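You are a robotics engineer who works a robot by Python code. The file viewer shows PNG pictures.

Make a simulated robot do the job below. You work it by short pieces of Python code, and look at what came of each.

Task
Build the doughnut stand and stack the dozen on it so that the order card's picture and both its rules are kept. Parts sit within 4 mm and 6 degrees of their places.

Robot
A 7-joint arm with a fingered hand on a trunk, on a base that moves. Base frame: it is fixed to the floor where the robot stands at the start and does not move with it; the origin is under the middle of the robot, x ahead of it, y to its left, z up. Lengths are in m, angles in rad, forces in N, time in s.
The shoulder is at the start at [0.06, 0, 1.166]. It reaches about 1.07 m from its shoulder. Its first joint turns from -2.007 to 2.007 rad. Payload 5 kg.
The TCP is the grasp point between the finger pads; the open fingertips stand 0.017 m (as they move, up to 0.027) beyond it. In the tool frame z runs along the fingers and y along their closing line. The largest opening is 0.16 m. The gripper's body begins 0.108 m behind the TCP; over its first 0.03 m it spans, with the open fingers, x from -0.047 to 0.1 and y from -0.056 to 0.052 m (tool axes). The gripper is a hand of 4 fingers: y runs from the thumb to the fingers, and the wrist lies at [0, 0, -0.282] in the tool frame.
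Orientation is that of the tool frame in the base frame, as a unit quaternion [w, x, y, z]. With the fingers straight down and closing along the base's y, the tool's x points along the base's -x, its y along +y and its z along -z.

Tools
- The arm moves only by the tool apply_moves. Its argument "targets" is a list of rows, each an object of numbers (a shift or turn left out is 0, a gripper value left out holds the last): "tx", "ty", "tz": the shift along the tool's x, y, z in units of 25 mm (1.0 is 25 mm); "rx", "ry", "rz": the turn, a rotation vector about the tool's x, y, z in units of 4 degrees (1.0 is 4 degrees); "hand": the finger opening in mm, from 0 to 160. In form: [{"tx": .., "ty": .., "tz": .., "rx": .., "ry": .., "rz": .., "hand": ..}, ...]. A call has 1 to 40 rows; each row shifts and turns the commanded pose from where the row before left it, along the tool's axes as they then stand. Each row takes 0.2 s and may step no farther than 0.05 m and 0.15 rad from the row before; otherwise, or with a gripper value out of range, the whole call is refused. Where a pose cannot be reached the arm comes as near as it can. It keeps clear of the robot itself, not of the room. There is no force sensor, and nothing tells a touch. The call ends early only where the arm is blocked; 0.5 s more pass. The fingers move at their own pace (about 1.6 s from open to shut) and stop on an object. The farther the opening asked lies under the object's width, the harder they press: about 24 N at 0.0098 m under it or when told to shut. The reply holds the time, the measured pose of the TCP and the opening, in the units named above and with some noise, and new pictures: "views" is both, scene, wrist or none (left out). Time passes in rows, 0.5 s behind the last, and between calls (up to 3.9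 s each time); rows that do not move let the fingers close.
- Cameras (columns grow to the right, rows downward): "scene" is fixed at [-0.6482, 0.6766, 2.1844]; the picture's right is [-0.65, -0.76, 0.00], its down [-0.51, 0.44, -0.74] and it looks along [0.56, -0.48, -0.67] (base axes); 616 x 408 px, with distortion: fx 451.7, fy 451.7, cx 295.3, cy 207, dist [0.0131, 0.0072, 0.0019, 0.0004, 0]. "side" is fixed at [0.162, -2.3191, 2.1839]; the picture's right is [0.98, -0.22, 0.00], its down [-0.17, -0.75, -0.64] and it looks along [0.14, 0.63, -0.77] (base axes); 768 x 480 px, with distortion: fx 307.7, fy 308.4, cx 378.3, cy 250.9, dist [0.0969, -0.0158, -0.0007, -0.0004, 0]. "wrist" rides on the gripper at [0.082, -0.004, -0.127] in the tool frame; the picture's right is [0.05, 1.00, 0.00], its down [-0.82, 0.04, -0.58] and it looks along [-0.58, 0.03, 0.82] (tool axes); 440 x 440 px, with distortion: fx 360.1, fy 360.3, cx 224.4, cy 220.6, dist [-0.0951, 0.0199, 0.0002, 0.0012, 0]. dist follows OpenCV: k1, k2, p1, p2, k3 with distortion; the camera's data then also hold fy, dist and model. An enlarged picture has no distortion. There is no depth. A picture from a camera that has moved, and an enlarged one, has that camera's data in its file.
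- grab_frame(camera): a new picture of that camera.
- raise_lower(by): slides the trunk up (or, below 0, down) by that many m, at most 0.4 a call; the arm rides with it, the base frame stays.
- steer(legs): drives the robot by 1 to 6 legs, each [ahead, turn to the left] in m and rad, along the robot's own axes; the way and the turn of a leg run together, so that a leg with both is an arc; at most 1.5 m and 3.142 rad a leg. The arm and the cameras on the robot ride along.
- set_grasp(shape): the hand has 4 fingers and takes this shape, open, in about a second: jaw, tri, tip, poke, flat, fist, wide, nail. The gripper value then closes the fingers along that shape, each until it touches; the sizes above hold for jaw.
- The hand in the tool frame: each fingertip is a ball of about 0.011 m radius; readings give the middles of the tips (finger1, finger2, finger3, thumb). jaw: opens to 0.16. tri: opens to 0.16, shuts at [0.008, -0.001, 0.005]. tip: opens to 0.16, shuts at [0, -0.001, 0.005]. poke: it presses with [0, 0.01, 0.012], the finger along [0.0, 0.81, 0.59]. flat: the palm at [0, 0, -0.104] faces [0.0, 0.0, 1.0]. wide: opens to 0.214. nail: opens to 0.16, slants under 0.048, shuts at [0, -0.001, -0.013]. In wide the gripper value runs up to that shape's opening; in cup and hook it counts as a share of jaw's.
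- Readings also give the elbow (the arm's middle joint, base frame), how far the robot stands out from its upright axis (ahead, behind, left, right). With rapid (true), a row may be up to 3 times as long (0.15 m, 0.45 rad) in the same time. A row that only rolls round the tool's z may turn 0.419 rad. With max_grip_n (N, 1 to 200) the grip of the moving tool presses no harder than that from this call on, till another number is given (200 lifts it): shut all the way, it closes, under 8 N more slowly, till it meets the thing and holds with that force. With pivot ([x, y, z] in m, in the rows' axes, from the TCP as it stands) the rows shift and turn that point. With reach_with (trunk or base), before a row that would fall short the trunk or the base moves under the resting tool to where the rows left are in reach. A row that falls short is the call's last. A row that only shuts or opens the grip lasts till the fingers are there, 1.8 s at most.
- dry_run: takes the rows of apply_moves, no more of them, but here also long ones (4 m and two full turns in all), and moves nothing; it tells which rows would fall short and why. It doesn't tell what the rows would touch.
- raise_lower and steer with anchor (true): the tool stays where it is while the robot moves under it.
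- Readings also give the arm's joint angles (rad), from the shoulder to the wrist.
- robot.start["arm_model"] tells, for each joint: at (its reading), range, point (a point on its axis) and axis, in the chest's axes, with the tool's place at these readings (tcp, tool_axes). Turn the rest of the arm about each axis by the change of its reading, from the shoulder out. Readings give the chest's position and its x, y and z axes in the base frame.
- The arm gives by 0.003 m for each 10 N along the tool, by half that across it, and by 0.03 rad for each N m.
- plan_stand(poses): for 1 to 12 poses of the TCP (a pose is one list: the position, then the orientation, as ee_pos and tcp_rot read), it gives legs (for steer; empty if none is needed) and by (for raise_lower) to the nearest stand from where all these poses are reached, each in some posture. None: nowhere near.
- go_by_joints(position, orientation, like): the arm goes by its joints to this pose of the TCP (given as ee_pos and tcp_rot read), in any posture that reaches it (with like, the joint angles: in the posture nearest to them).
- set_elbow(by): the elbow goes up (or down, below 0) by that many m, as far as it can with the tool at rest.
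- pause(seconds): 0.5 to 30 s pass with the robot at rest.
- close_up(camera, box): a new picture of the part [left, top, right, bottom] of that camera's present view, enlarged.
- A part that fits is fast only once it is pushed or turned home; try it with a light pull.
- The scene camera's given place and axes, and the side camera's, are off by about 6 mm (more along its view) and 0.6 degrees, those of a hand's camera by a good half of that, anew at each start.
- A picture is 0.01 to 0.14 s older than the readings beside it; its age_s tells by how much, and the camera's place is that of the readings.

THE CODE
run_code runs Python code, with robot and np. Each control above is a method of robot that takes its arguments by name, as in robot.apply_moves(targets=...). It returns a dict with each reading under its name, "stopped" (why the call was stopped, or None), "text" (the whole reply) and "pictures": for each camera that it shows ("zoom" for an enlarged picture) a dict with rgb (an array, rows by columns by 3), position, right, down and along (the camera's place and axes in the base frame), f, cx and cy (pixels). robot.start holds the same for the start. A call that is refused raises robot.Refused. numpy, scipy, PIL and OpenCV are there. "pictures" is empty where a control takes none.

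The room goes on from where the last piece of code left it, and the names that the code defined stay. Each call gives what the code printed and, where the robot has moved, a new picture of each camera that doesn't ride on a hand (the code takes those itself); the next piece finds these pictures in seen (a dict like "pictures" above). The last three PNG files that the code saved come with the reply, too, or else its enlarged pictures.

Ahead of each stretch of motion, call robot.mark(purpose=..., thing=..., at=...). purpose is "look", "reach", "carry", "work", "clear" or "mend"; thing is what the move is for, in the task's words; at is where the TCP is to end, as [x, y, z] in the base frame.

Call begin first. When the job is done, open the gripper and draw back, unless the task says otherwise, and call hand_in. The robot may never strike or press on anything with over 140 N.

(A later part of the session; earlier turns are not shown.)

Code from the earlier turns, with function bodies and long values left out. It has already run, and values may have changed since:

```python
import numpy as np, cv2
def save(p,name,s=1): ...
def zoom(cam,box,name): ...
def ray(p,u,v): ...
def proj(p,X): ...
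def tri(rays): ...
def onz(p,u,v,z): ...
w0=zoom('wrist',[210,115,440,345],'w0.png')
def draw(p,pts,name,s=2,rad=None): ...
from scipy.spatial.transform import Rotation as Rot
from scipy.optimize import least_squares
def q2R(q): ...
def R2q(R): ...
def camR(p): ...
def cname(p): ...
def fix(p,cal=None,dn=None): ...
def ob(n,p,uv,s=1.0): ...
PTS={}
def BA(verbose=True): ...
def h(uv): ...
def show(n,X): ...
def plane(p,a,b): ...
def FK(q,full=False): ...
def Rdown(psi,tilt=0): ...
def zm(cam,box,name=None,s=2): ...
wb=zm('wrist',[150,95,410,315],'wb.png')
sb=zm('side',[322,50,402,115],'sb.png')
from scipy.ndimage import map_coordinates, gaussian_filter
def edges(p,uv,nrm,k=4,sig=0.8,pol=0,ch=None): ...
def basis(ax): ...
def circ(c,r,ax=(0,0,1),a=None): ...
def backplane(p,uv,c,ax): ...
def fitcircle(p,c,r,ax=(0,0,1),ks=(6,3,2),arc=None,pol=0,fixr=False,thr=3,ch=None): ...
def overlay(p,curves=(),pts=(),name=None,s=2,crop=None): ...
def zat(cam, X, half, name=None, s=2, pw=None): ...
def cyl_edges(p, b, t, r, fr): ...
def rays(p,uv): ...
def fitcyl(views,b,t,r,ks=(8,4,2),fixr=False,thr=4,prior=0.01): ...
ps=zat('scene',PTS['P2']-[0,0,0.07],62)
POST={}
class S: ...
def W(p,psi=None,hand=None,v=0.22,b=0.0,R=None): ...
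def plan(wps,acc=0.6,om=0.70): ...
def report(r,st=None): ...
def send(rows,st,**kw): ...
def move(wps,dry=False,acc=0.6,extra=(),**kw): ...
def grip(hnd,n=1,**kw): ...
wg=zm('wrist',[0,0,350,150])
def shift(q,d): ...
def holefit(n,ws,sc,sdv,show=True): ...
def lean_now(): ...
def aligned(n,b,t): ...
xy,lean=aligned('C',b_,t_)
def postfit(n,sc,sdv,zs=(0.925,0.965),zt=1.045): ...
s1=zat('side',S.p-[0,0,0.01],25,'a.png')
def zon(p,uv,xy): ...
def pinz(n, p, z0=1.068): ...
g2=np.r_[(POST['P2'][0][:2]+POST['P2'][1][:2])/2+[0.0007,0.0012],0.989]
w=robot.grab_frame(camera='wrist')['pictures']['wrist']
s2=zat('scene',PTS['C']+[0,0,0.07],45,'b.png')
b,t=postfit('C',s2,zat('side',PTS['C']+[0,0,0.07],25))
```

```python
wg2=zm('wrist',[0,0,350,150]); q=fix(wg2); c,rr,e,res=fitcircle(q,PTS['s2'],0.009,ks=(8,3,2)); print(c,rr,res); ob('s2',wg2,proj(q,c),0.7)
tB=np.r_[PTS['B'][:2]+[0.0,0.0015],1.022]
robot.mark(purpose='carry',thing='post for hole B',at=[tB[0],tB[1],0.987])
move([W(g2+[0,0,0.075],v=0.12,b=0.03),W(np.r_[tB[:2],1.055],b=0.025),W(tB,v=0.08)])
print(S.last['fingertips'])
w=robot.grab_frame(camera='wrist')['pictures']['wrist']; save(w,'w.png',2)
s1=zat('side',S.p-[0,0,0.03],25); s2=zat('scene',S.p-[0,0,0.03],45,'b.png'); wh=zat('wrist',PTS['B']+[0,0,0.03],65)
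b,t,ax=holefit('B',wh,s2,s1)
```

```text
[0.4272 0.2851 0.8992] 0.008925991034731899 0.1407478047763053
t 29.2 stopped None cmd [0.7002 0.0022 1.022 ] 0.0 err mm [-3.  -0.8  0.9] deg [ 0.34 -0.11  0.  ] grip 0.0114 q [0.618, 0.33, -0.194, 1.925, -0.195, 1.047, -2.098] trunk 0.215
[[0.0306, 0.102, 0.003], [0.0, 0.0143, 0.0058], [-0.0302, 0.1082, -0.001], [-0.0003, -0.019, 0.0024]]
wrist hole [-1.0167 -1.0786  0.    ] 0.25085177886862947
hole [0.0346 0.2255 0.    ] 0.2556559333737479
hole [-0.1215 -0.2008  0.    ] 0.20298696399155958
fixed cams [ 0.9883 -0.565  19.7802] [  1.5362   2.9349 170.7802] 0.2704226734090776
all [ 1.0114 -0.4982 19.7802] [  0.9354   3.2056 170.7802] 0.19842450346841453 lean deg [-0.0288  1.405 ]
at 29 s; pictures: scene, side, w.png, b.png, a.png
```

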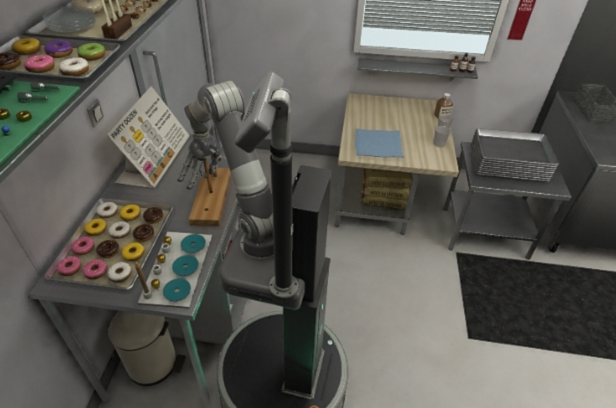

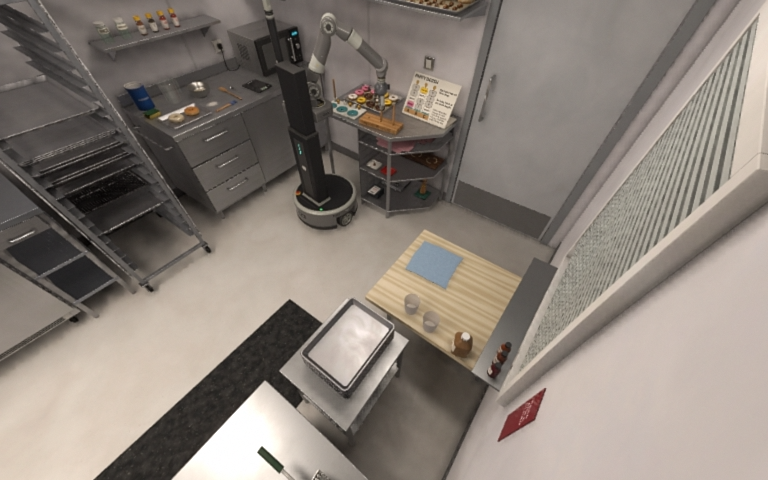

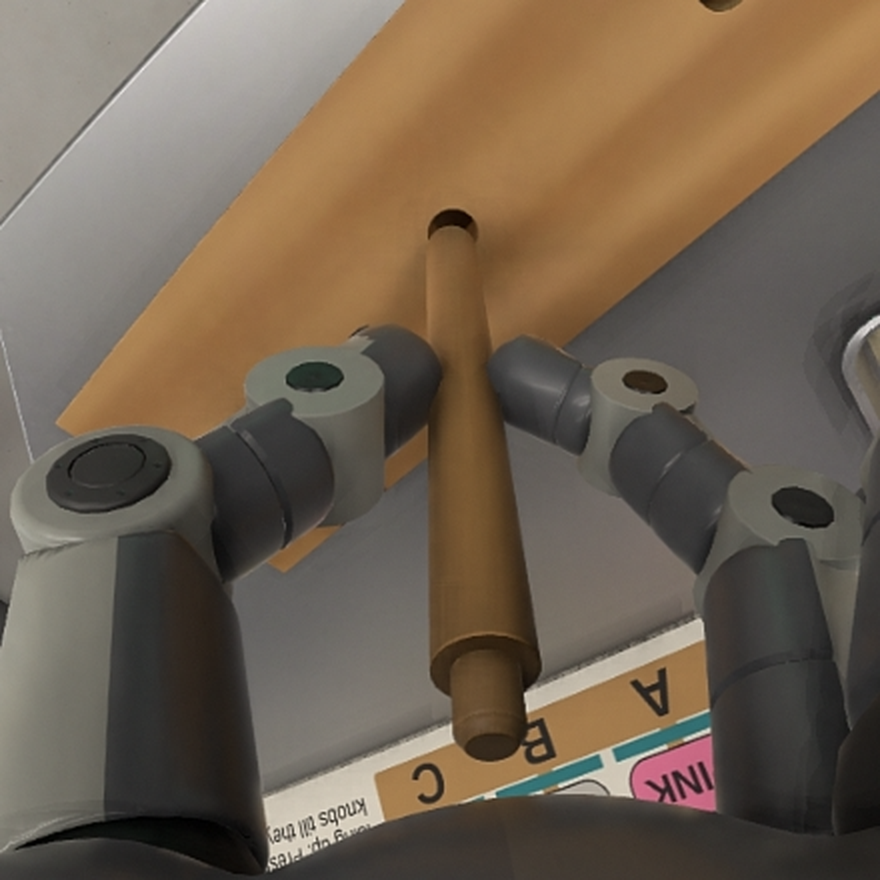

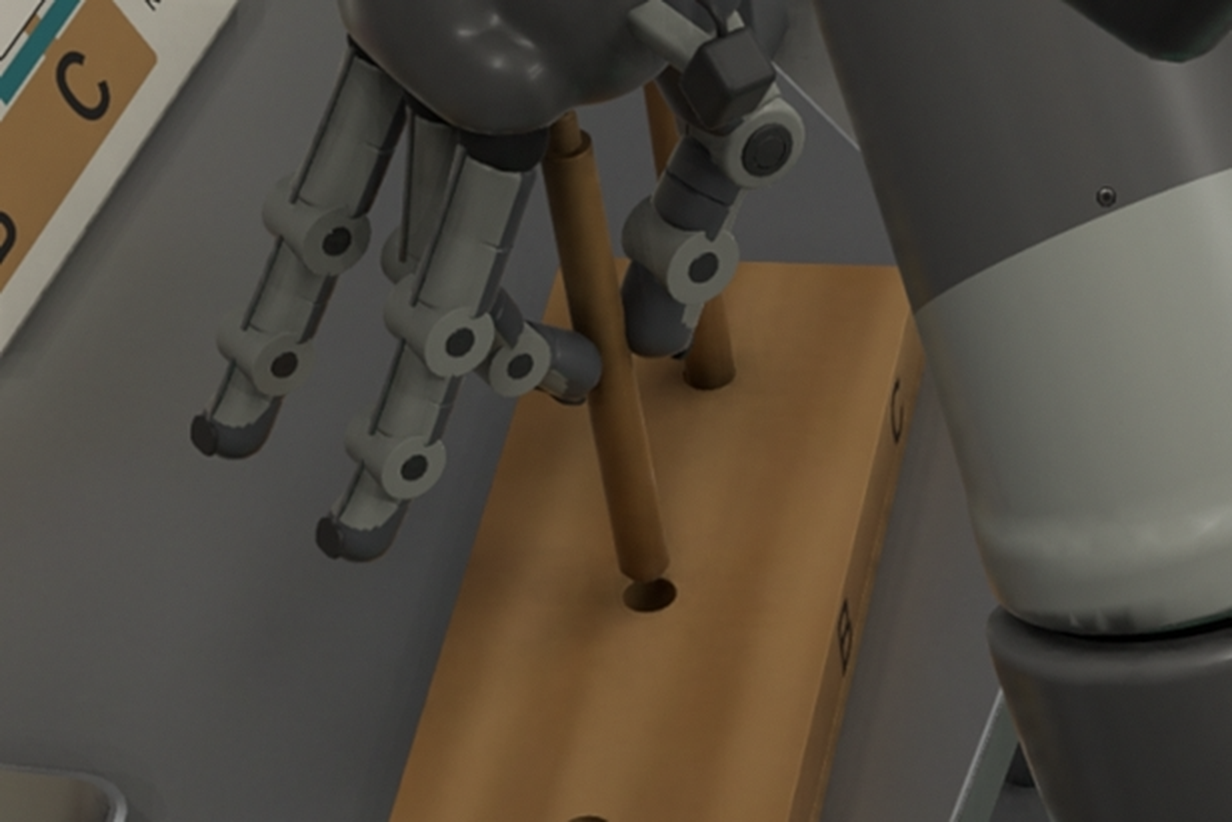

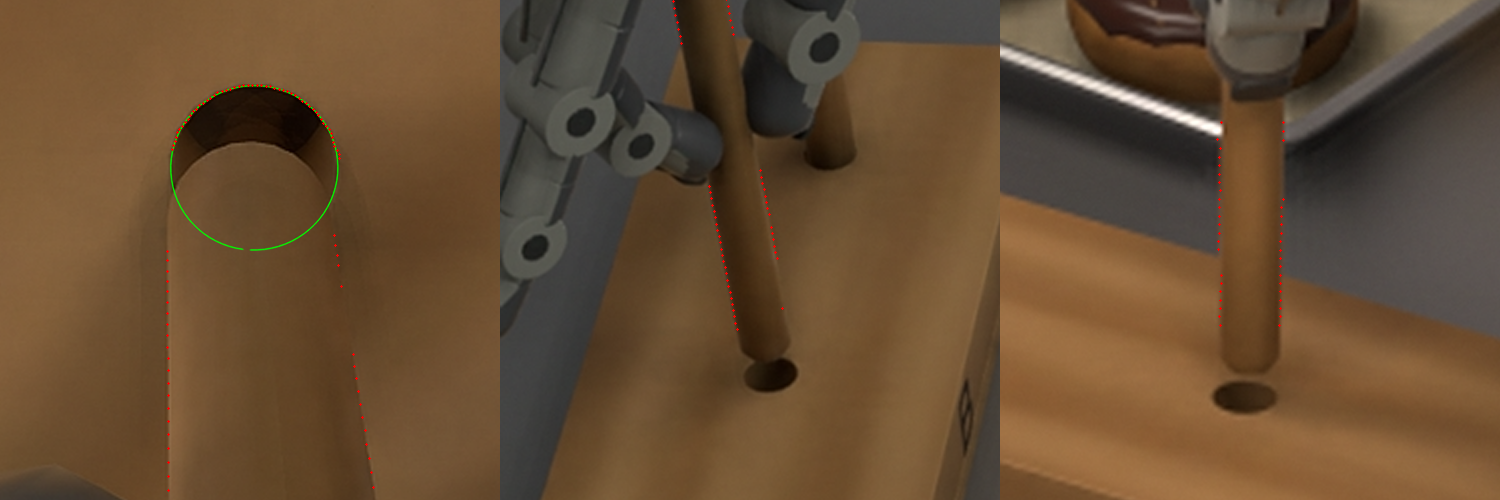

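```python
C0=robot.start['pictures'].get('wrist') 
Rc0=camR(w0); Rt0=q2R(robot.start['tcp_rot']); Mc=Rt0.T@Rc0; pc=Rt0.T@(w0['position']-np.array(robot.start['ee_pos'])); print(pc)
for rr_ in S.log: pass
def nowpose():
    w=robot.grab_frame(camera='wrist')['pictures']['wrist']; R=camR(w)@Mc.T; p=w['position']-R@np.array([0.082,-0.004,-0.127]); return p,R
p,R=nowpose(); print((p-S.p)*1e3,np.degrees(Rot.from_matrix(R@S.R.T).as_rotvec()), (w['position']-camR(w)@Mc.T@np.array([0.082,-0.004,-0.127])-S.p)*1e3)
for cp,cR,r in S.log:
    Rc=np.array(r['chest axes']).T; pf,Rf=FK(r['joint angles']); pf=np.array(r['chest position'])+Rc@pf
    print(np.round((np.array(r['ee_pos'])-cp)*1e3,1),np.round((pf-cp)*1e3,1),r['chest position'],r['robot x, y, heading'],r['chest axes'][0])
```

```text
[ 0.0829 -0.0057 -0.1289]
[-1.2123 -1.4493  0.6514] [ 0.1621 -0.0972  0.1658] [-1.2123 -1.4493  0.6514]
[-1.  -0.6 -1.5] [-0.9 -0.3 -1.6] [0.1657, 0.052, 1.1668] [0.1643, 0.0518, 0.61] [0.8196, 0.573, -0.0002]
[-0.5 -1.2  0.2] [-0.4 -0.8  0.5] [0.1656, 0.052, 1.1668] [0.1643, 0.0518, 0.61] [0.8196, 0.573, -0.0001]
[-1.3  0.5 -0.3] [-1.7  1.2  0.9] [0.1658, 0.0519, 1.1668] [0.1643, 0.0518, 0.61] [0.8196, 0.573, -0.0002]
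[ 0.1 -0.4 -0.8] [-0.1  0.7  0.1] [0.1657, 0.0518, 1.1668] [0.1643, 0.0518, 0.61] [0.8196, 0.573, -0.0001]
[-3.1 -0.1  3.9] [-1.1  0.5  3.4] [0.1647, 0.0518, 1.1653] [0.1643, 0.0518, 0.61] [0.8196, 0.573, 0.0005]
[-1.4  0.3  7.5] [-1.2  0.2  6.8] [0.1642, 0.0519, 1.1653] [0.1643, 0.0518, 0.61] [0.8196, 0.573, 0.0007]
[ 0.  -0.1  0.1] [-1.1 -0.5  0. ] [0.1647, 0.0512, 1.1659] [0.1644, 0.0518, 0.61] [0.8196, 0.573, -0.0001]
[-0.7 -0.4  0.8] [-0.8 -0.2  0.3] [0.1647, 0.0513, 1.166] [0.1643, 0.0518, 0.61] [0.8196, 0.573, -0.0001]
[-0.3 -0.2  0.9] [-0.9 -0.5 -0.1] [0.1647, 0.0512, 1.1659] [0.1643, 0.0518, 0.61] [0.8196, 0.573, 0.0]
[-2.7 -1.8 -0.2] [-3.7 -1.6 -0.1] [0.1646, 0.0514, 1.1659] [0.1643, 0.0518, 0.61] [0.8196, 0.573, -0.0001]
[-3.  -0.8  0.9] [-2.2 -0.6  0. ] [0.1648, 0.0511, 1.1659] [0.1643, 0.0518, 0.61] [0.8196, 0.573, -0.0001]
at 29 s; pictures: none, as the robot has not moved
```

```python
xy,lean=aligned('B',b,t); xy=xy+[-0.0003,0.0002]; print(xy,lean)
move([W(np.r_[xy,1.016],R=lean,v=0.02,b=0.002),W(np.r_[xy,1.004],v=0.02,b=0.002),W(np.r_[xy,0.9855],v=0.04)])
print(S.last['fingertips'])
w=robot.grab_frame(camera='wrist')['pictures']['wrist']; save(w,'w.png',2)
s1=zat('side',S.p-[0,0,0.01],25); s2=zat('scene',S.p-[0,0,0.01],45,'b.png'); b,t=postfit('B',s2,s1); print(pinz(t,s2))
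```

```text
[0.6989 0.0009] [0.0245 0.0005 0.    ]
t 31.1 stopped None cmd [0.6989 0.0009 0.9855] 0.0 err mm [-0.4 -0.5  2. ] deg [ 0.08 -0.15  0.23] grip 0.0114 q [0.648, 0.386, -0.18, 1.948, -0.131, 0.96, -2.117] trunk 0.215
[[0.0306, 0.102, 0.003], [0.0, 0.0143, 0.0058], [-0.0302, 0.1082, -0.001], [-0.0003, -0.019, 0.0024]]
B [ 1.1671 -0.6713  7.7802] [  0.0195   0.3034 127.7802] 0.34461756406563515 lean deg [-0.5479  0.4654]
(np.float64(36.13701282187321), np.float64(1.0605999999999987))
at 31 s; pictures: scene, side, w.png, b.png
```

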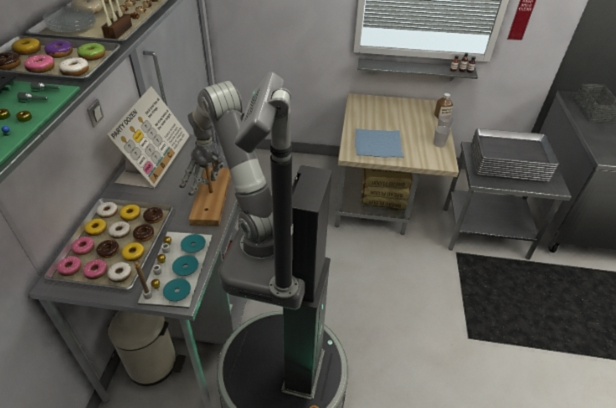

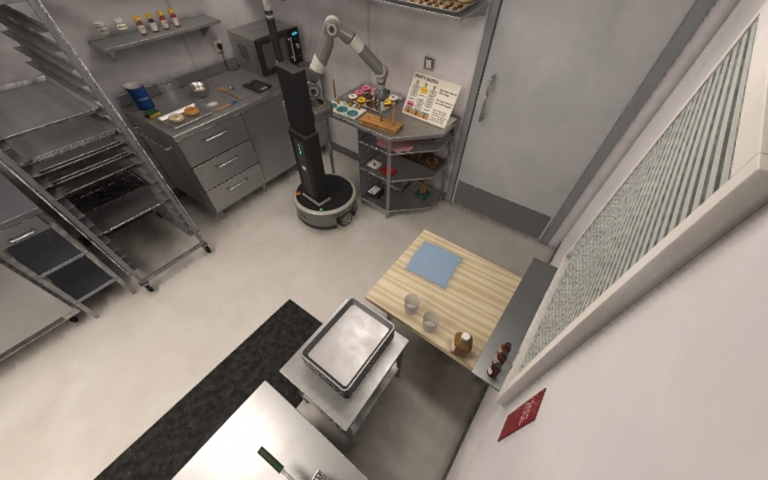

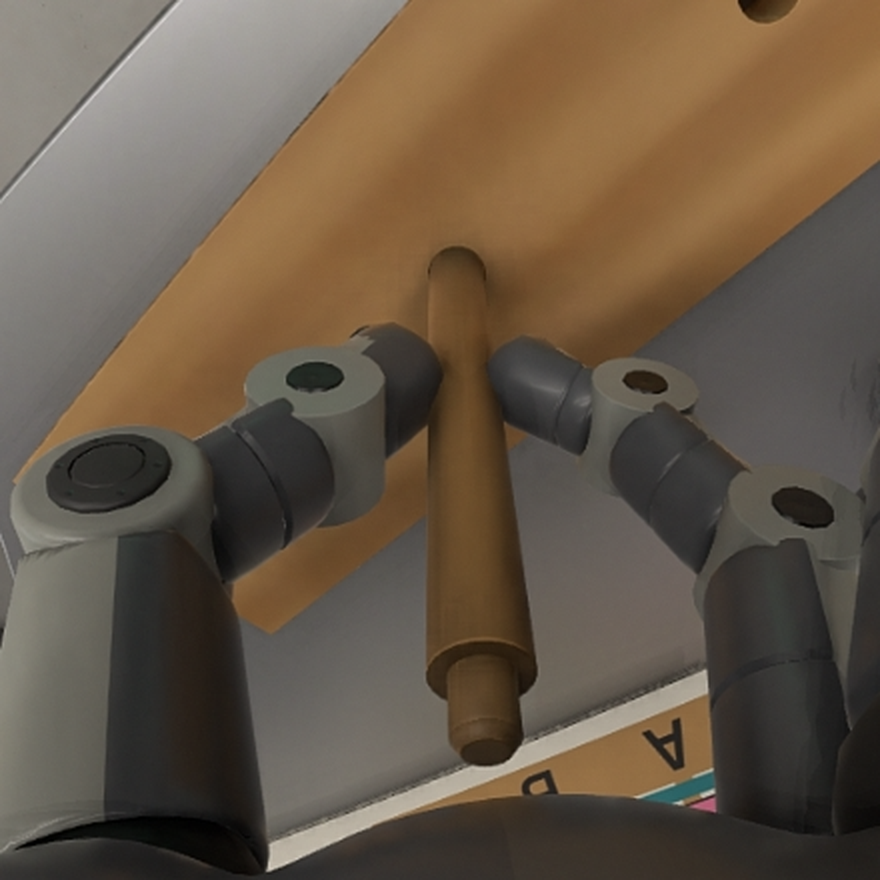

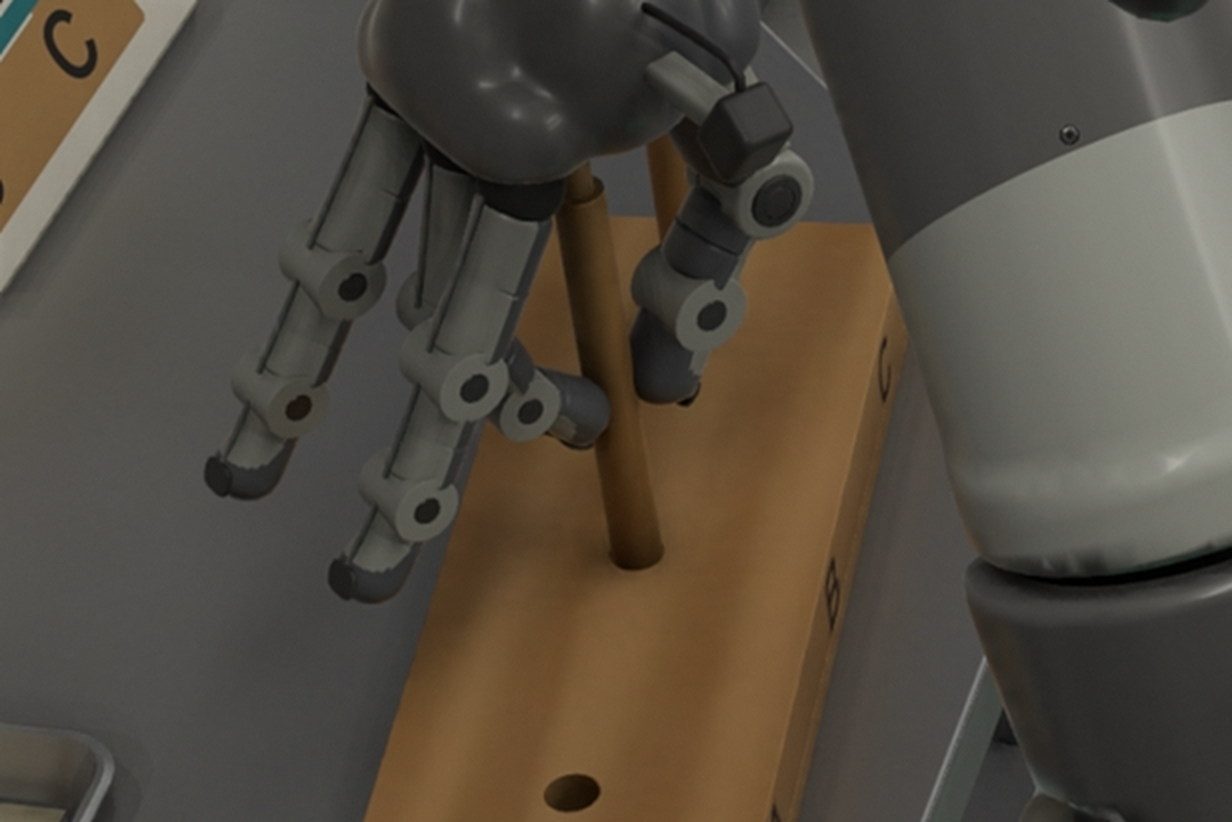

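```python
robot.mark(purpose='clear',thing='post in hole B',at=[xy[0],xy[1],1.10])
grip(48)
g1=np.r_[(POST['P1'][0][:2]+POST['P1'][1][:2])/2+[0.0019,0.0012],0.989]; print(g1)
robot.mark(purpose='reach',thing='post for hole A',at=list(g1))
move([W(np.r_[xy,1.115],R=[0,0,0],b=0.035),W(np.r_[g1[:2],1.115],b=0.035),W(g1,hand=38,v=0.13)],extra=[0],acc=0.5)
print(S.last['fingertips'])
w=robot.grab_frame(camera='wrist')['pictures']['wrist']; save(w,'c.png',2)
assert 0.009<S.last['grip_width']<0.017
wg1=zm('wrist',[0,0,350,150]); q=fix(wg1); c,rr,e,res=fitcircle(q,PTS['s1'],0.009,ks=(8,3,2)); print(c,rr,res); ob('s1',wg1,proj(q,c),0.7)
tA=np.r_[PTS['A'][:2]+[0.0,0.0008],1.022]
robot.mark(purpose='carry',thing='post for hole A',at=[tA[0],tA[1],0.987])
move([W(g1+[0,0,0.075],v=0.12,b=0.03),W(np.r_[tA[:2],1.055],b=0.025),W(tA,v=0.06)],acc=0.5)
print(S.last['fingertips'])
w=robot.grab_frame(camera='wrist')['pictures']['wrist']; save(w,'w.png',2)
s1=zat('side',S.p-[0,0,0.03],25); s2=zat('scene',S.p-[0,0,0.03],45); wh=zat('wrist',PTS['A']+[0,0,0.03],65)
b,t,ax=holefit('A',wh,s2,s1)
```

```text
t 32.8 stopped None cmd [0.6989 0.0009 0.9855] 0.0 err mm [-0.  -1.   0.6] deg [ 0.08 -0.03  0.23] grip 0.0476 q [0.648, 0.387, -0.18, 1.95, -0.129, 0.956, -2.115] trunk 0.215
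tips [[0.0297, 0.122, -0.0126], [0.0007, 0.0356, 0.0066], [-0.0297, 0.1203, -0.0109], [-0.0001, -0.0367, 0.0036]]
[0.3983 0.4533 0.989 ]
t 39.4 stopped None cmd [0.3983 0.4533 0.989 ] 0.0 err mm [-2.3 -2.   0.5] deg [0.23 0.   0.11] grip 0.0129 q [-0.044, 0.225, 0.492, 2.208, -0.379, 0.86, -0.552] trunk 0.215
[[0.0304, 0.1102, -0.0042], [0.0001, 0.0152, 0.0056], [-0.0295, 0.1116, -0.0036], [0.0003, -0.0161, 0.0029]]
[0.35   0.3639 0.8992] 0.008954206995913004 0.14804871207343617
t 43.1 stopped None cmd [0.6192 0.0761 1.022 ] 0.0 err mm [-3.2 -0.6  0.8] deg [0.11 0.   0.11] grip 0.0129 q [0.527, 0.133, -0.117, 2.196, -0.229, 0.953, -1.876] trunk 0.215
[[0.0298, 0.0951, 0.0054], [0.0001, 0.0152, 0.0056], [-0.0303, 0.0949, 0.0056], [0.0003, -0.0161, 0.0029]]
wrist hole [-0.317  -1.1213  0.    ] 0.179279467398479
hole [0.3359 0.0819 0.    ] 0.2095694099071861
hole [-0.0968 -1.2659  0.    ] 0.2835379578987547
fixed cams [-2.1126 -2.3906 19.8413] [ -1.7911   5.2407 170.8413] 0.23906378193480904
all [-2.0963 -2.4112 19.8413] [ -2.2898   5.5288 170.8413] 0.2310479419191156 lean deg [-0.0733  3.0086]
at 43 s; pictures: scene, side, c.png, w.png, a.png
```

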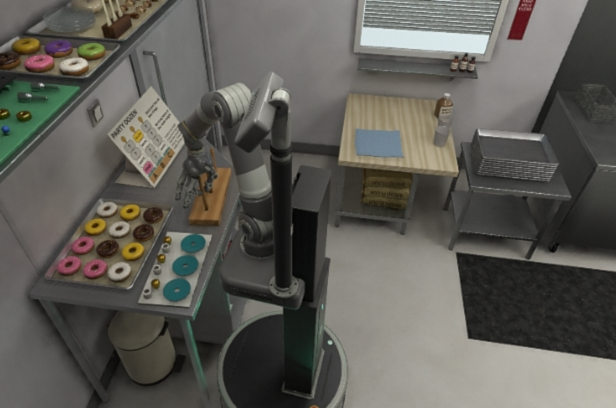

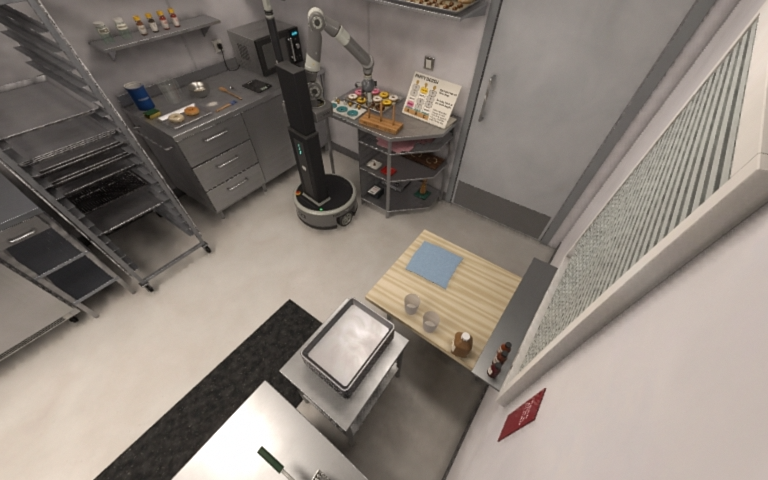

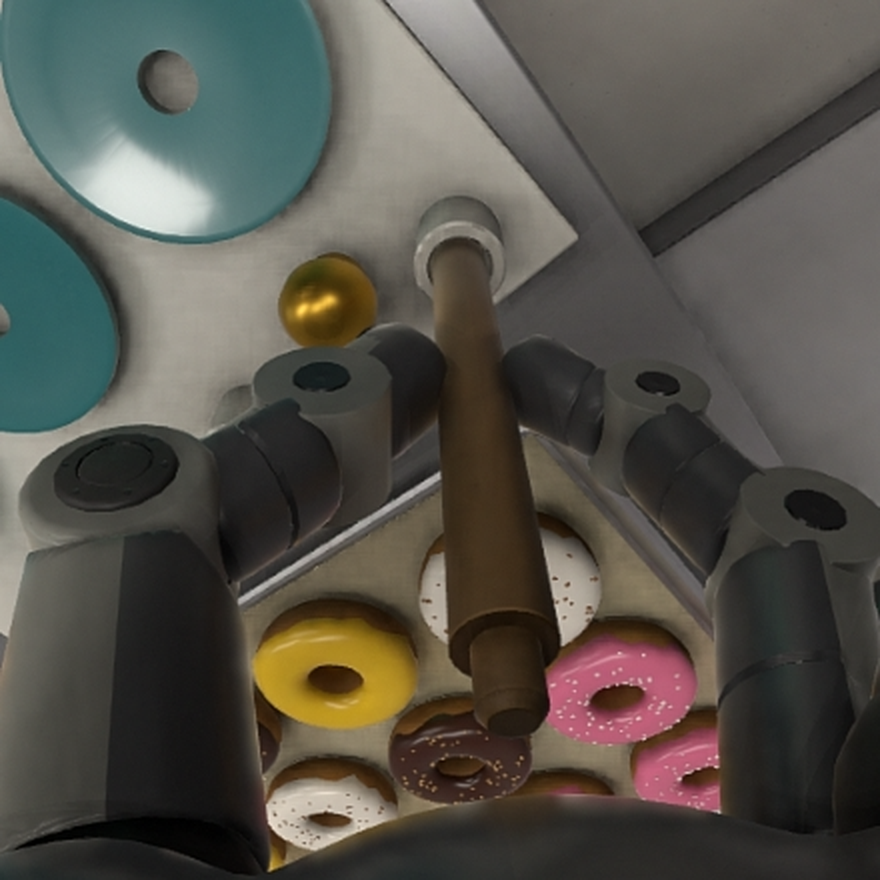

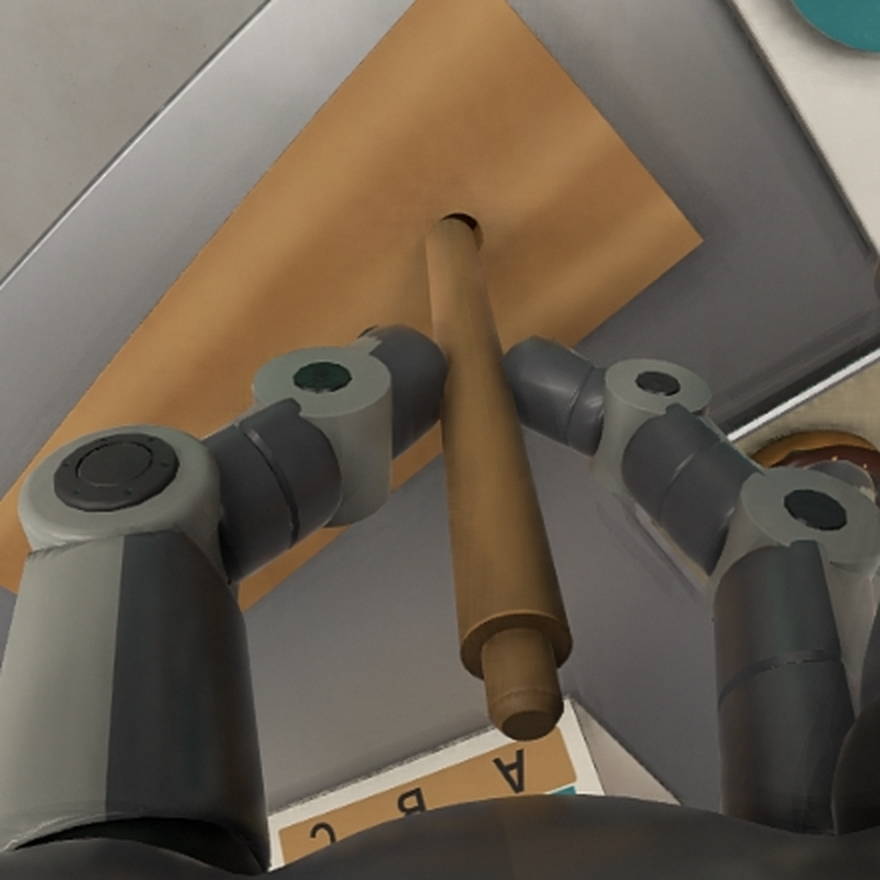

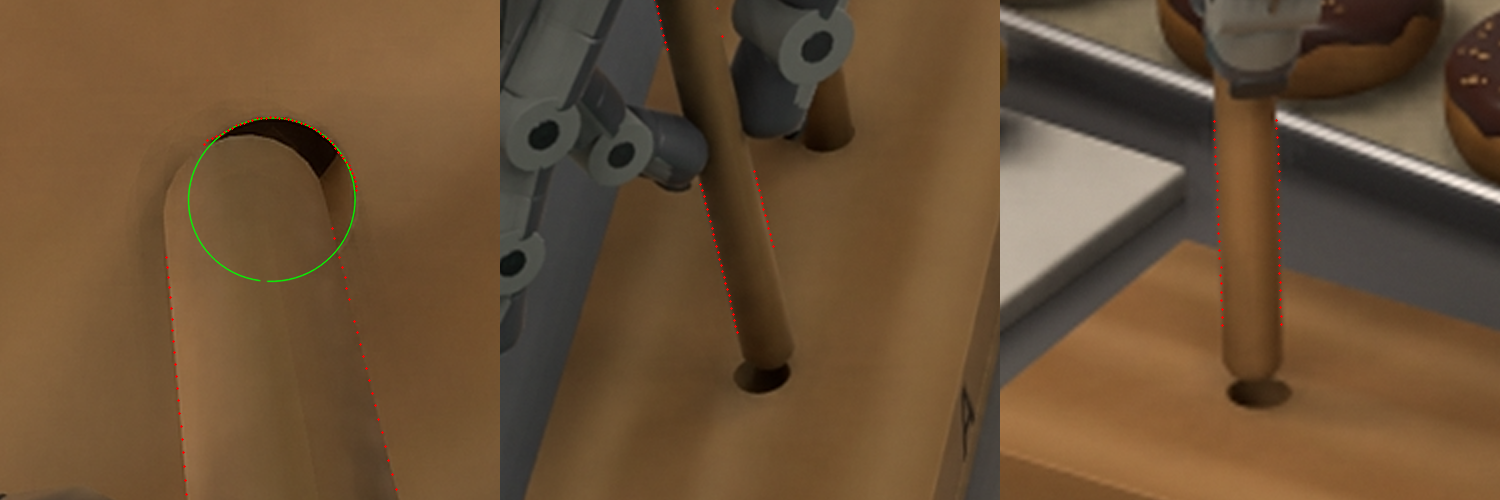

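```python
xy,lean=aligned('A',b,t); xy=xy+[-0.0006,0.0002]; print(xy,lean)
move([W(np.r_[xy,1.017],R=lean,v=0.02,b=0.002),W(np.r_[xy,1.004],v=0.02,b=0.002),W(np.r_[xy,0.9855],v=0.04)])
print(S.last['fingertips'])
w=robot.grab_frame(camera='wrist')['pictures']['wrist']; save(w,'w.png',2)
s1=zat('side',S.p-[0,0,0.01],25); s2=zat('scene',S.p-[0,0,0.01],45,'b.png'); b,t=postfit('A',s2,s1); print(pinz(t,s2))
# saucers: size and height
s3_=zat('scene',PTS['s2'],50); s4_=zat('side',PTS['s3'],20,'a.png')
for n,pw in [('s1',wg1),('s2',wg2),('s3',wg)]:
    q=fix(s3_); c,rr,e,res=fitcircle(q,PTS[n],0.009,ks=(3,2)); print(n,'hole',c,rr,res)
    for z in (0.899,0.901,0.903):
        c2,r2,e,res=fitcircle(q,np.r_[PTS[n][:2],z],0.048,ks=(6,3,2),arc=[(-110,50)]); print('  rim far arc',c2,r2,res)
```

```text
[0.6208 0.0743] [0.0525 0.0013 0.    ]
t 45.5 stopped None cmd [0.6208 0.0743 0.9855] 0.0 err mm [-1.1 -3.5  2.1] deg [-0.14  0.15  0.12] grip 0.0129 q [0.567, 0.206, -0.119, 2.213, -0.115, 0.857, -1.951] trunk 0.215
[[0.0298, 0.0951, 0.0054], [-0.0003, 0.0163, 0.0053], [-0.0303, 0.0949, 0.0056], [0.0003, -0.0161, 0.0029]]
A [ 0.2636 -0.1924  7.8413] [  1.8883  -0.209  127.8413] 0.28873099075475755 lean deg [ 0.7757 -0.008 ]
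(np.float64(32.01763384227625), np.float64(1.057799999999999))
s1 hole [0.3516 0.365  0.8992] 0.008893220823005728 0.21813196346031444
  rim far arc [0.3544 0.3642 0.899 ] 0.04792136916712041 0.1252692957854268
  rim far arc [0.3528 0.3646 0.901 ] 0.047846967974706875 0.12327795126458174
  rim far arc [0.3513 0.3651 0.903 ] 0.047771760782567715 0.11604371299391729
s2 hole [0.4287 0.2865 0.8992] 0.008877494240567418 0.21094088083154572
  rim far arc [0.4316 0.2855 0.899 ] 0.04800028727057349 0.1347490557975735
  rim far arc [0.4299 0.2861 0.901 ] 0.04792591883891206 0.1273775643812336
  rim far arc [0.4282 0.2867 0.903 ] 0.04785295389929037 0.13502003632977305
s3 hole [0.5058 0.208  0.8992] 0.008868810101229183 0.2222674771001546
  rim far arc [0.5085 0.207  0.899 ] 0.048164037482719274 0.15813982274768035
  rim far arc [0.5067 0.2077 0.901 ] 0.04808934314776247 0.1661056805319202
  rim far arc [0.5049 0.2085 0.903 ] 0.04801398396124858 0.16401307754638234
at 46 s; pictures: scene, side, w.png, b.png, a.png
```

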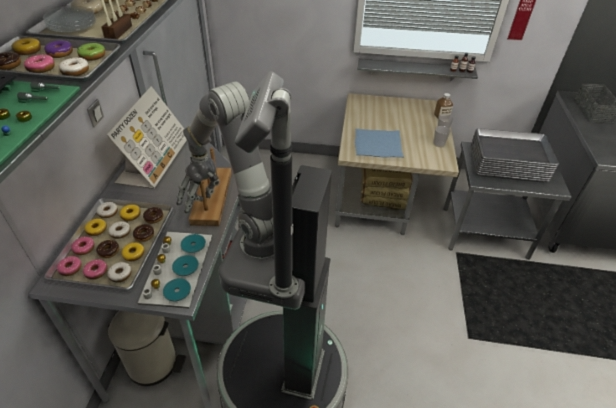

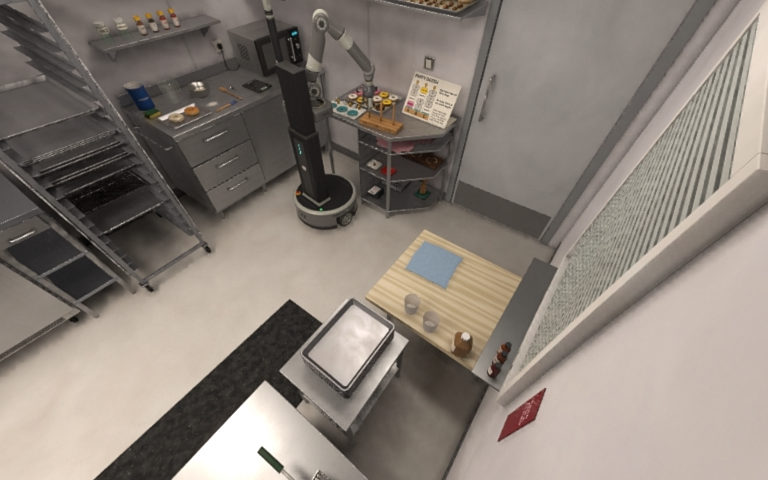

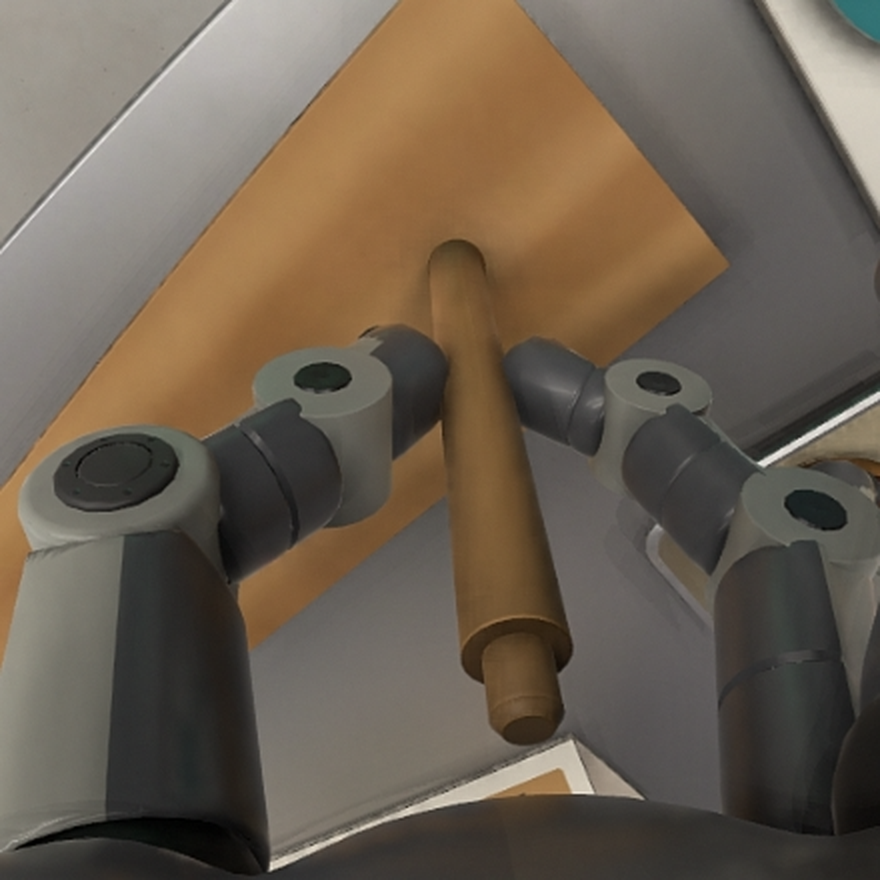

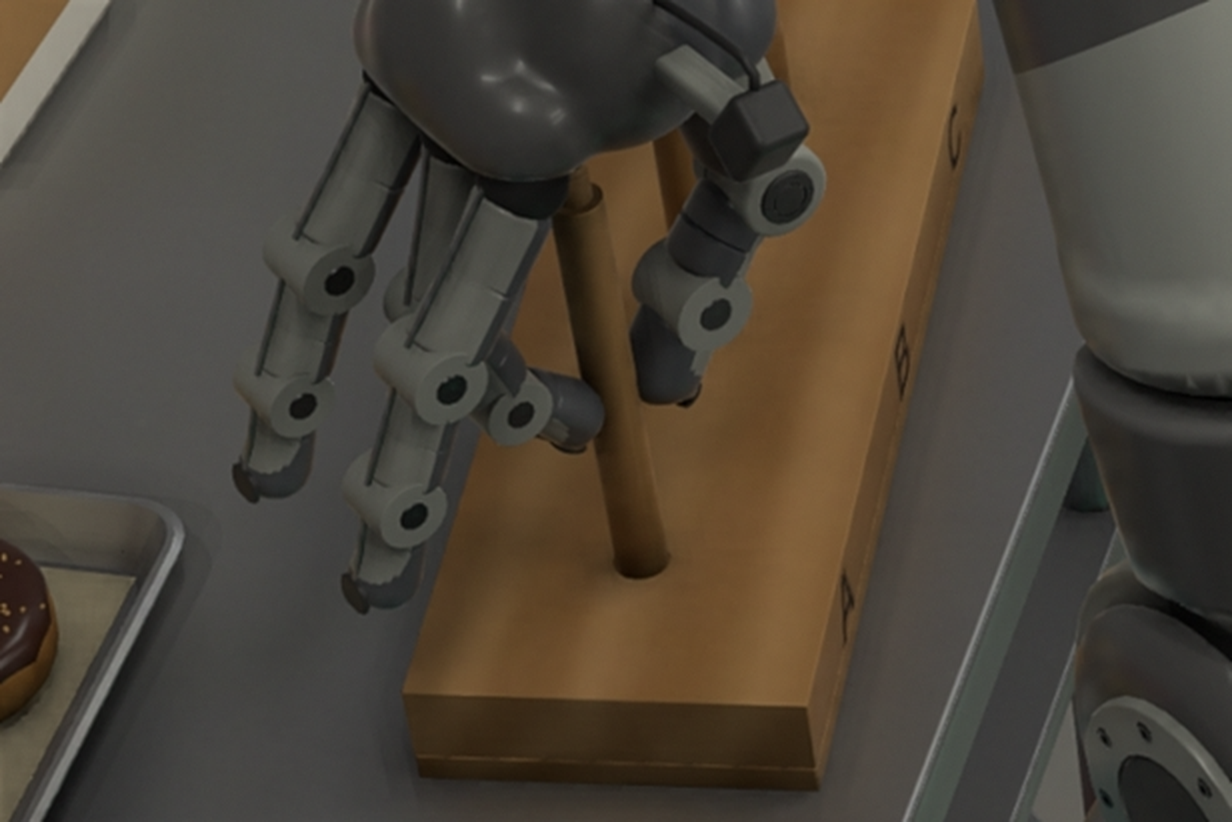

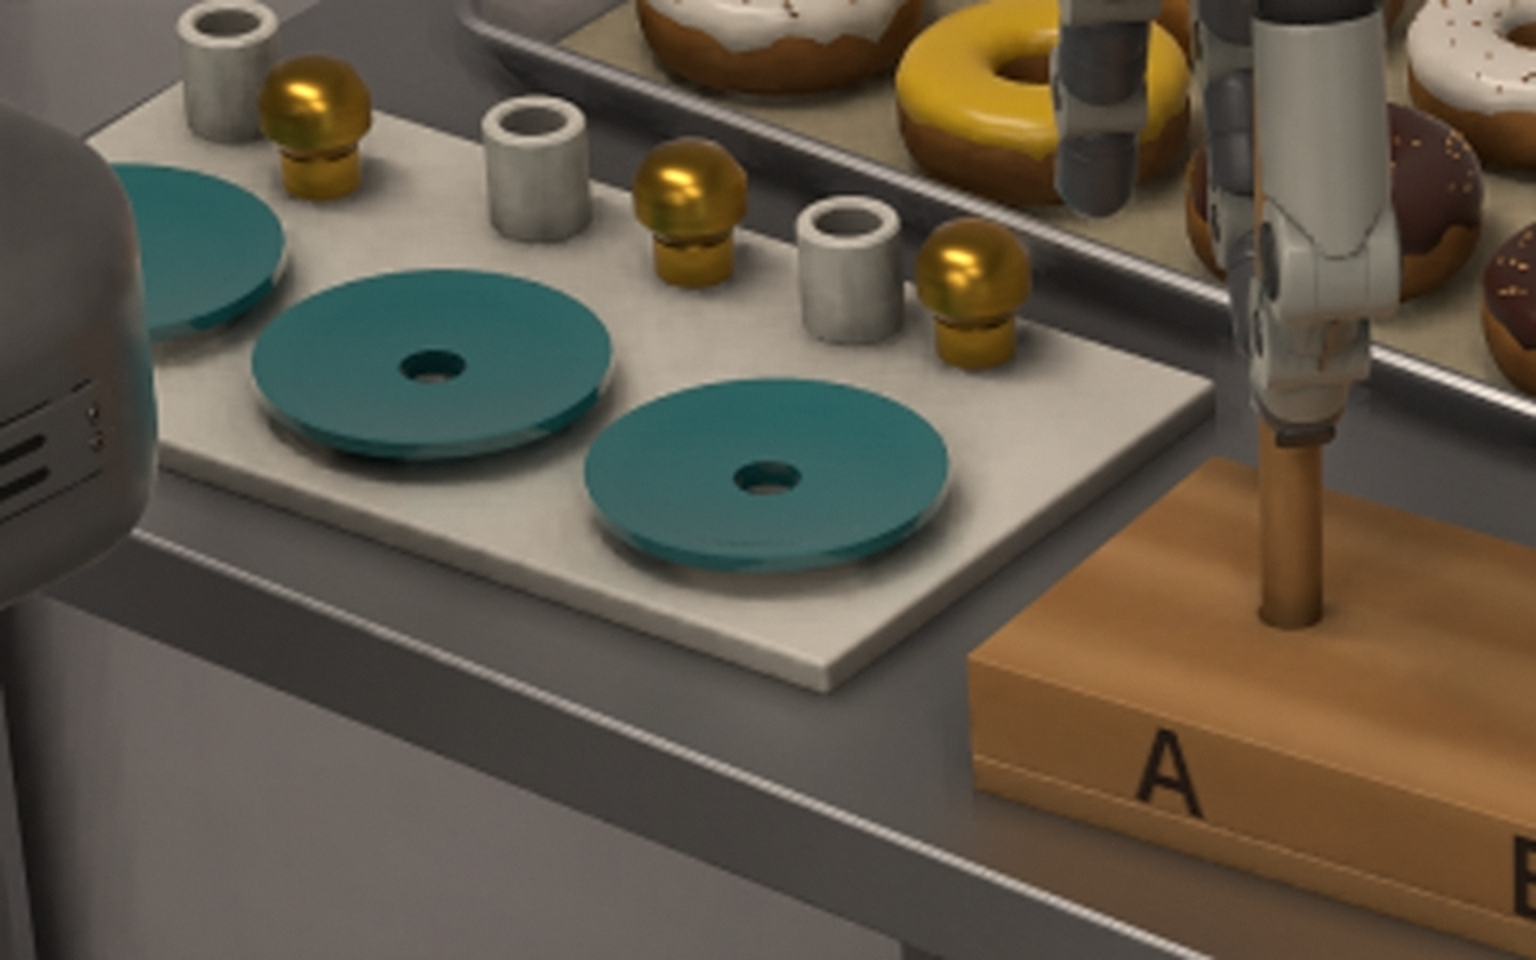

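```python
dn,shots=BA(False)
def fixw(p):
    k=tuple(p['position']); return fix(p,dn=dn[shots.index(k)]) if k in shots else fix(p)
TH=np.linspace(0,2*np.pi,120,endpoint=False); PH=np.linspace(-np.pi/2,np.pi/2,25)
def torus(c,Ro,a,b,ax=None):
    rr=(Ro-a)+a*np.cos(PH); X=np.stack([np.outer(rr,np.cos(TH)),np.outer(rr,np.sin(TH)),np.outer(b*np.sin(PH),np.ones_like(TH))],-1).reshape(-1,3)
    if ax is not None: X=X@np.array(basis(ax))
    return X+c
ANG=np.linspace(0,2*np.pi,60,endpoint=False); NRM=np.c_[np.cos(ANG),np.sin(ANG)]
def support(q,X):
    uv=proj(q,X); return uv[np.argmax(uv@NRM.T,0)]
def fitdon(views,c,sh,free=False,ks=(6,3,2),fixz=False):
    c=np.array(c,float);sh=np.array(sh,float)
    for k in ks:
        E=[]
        for q in views:
            e,st=edges(q,support(q,torus(c,*sh)),NRM,k); E.append((q,e,st>4))
        def f(x):
            cc=np.r_[x[:2],c[2] if fixz else x[2]]; X=torus(cc,*(x[3:] if free else sh))
            return np.concatenate([(((e-support(q,X))*NRM).sum(1))[ok] for q,e,ok in E]+[(x[3:]-sh)/0.003])
        so=least_squares(f,np.r_[c,sh],loss='cauchy',f_scale=0.5,x_scale=1e-3,diff_step=None)
        c=np.r_[so.x[:2],c[2] if fixz else so.x[2]]
        if free: sh=so.x[3:]
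    return c,sh,E,float(np.median(np.abs(so.fun)))
pt=zat('scene',PTS['w2']*.5+PTS['c3']*.5,66); qt=fix(pt); qb=fixw(wb); qsd=fix(zat('side',PTS['w2']*.5+PTS['c3']*.5,32))
PTS['w3']=PTS['p3']+PTS['y3']-PTS['c3']
DON={}
for k in ['c1','c2','y3','y1','w2','c3']:
    c,sh,E,res=fitdon([qt,qb,fix(sb)],PTS[k]-[0,0,0.009],(0.039,0.0135,0.014),free=True); print(k,c,sh,res); DON[k]=c
overlay(qb,[],[support(qb,torus(DON[k],*sh)) for k in DON],'a.png'); overlay(qt,[],[support(qt,torus(DON[k],*sh)) for k in DON],'b.png'); overlay(fix(sb),[],[support(fix(sb),torus(DON[k],*sh)) for k in DON],'c.png')
```

```text
c1 [0.7483 0.2511 0.8982] [0.0407 0.0043 0.0119] 0.3686213100354943
c2 [0.6819 0.3273 0.8981] [0.0408 0.0058 0.0126] 0.32904088671841325
y3 [0.6155 0.4035 0.904 ] [0.0402 0.0148 0.0089] 0.3968518448668398
y1 [0.8234 0.3168 0.8984] [0.0404 0.0042 0.012 ] 0.29233597506654785
w2 [0.757  0.393  0.9041] [0.0403 0.0141 0.009 ] 0.3245977851167349
c3 [0.6914 0.4696 0.9003] [0.0411 0.0119 0.0121] 0.41282269646217407
at 46 s; pictures: a.png, b.png, c.png
```

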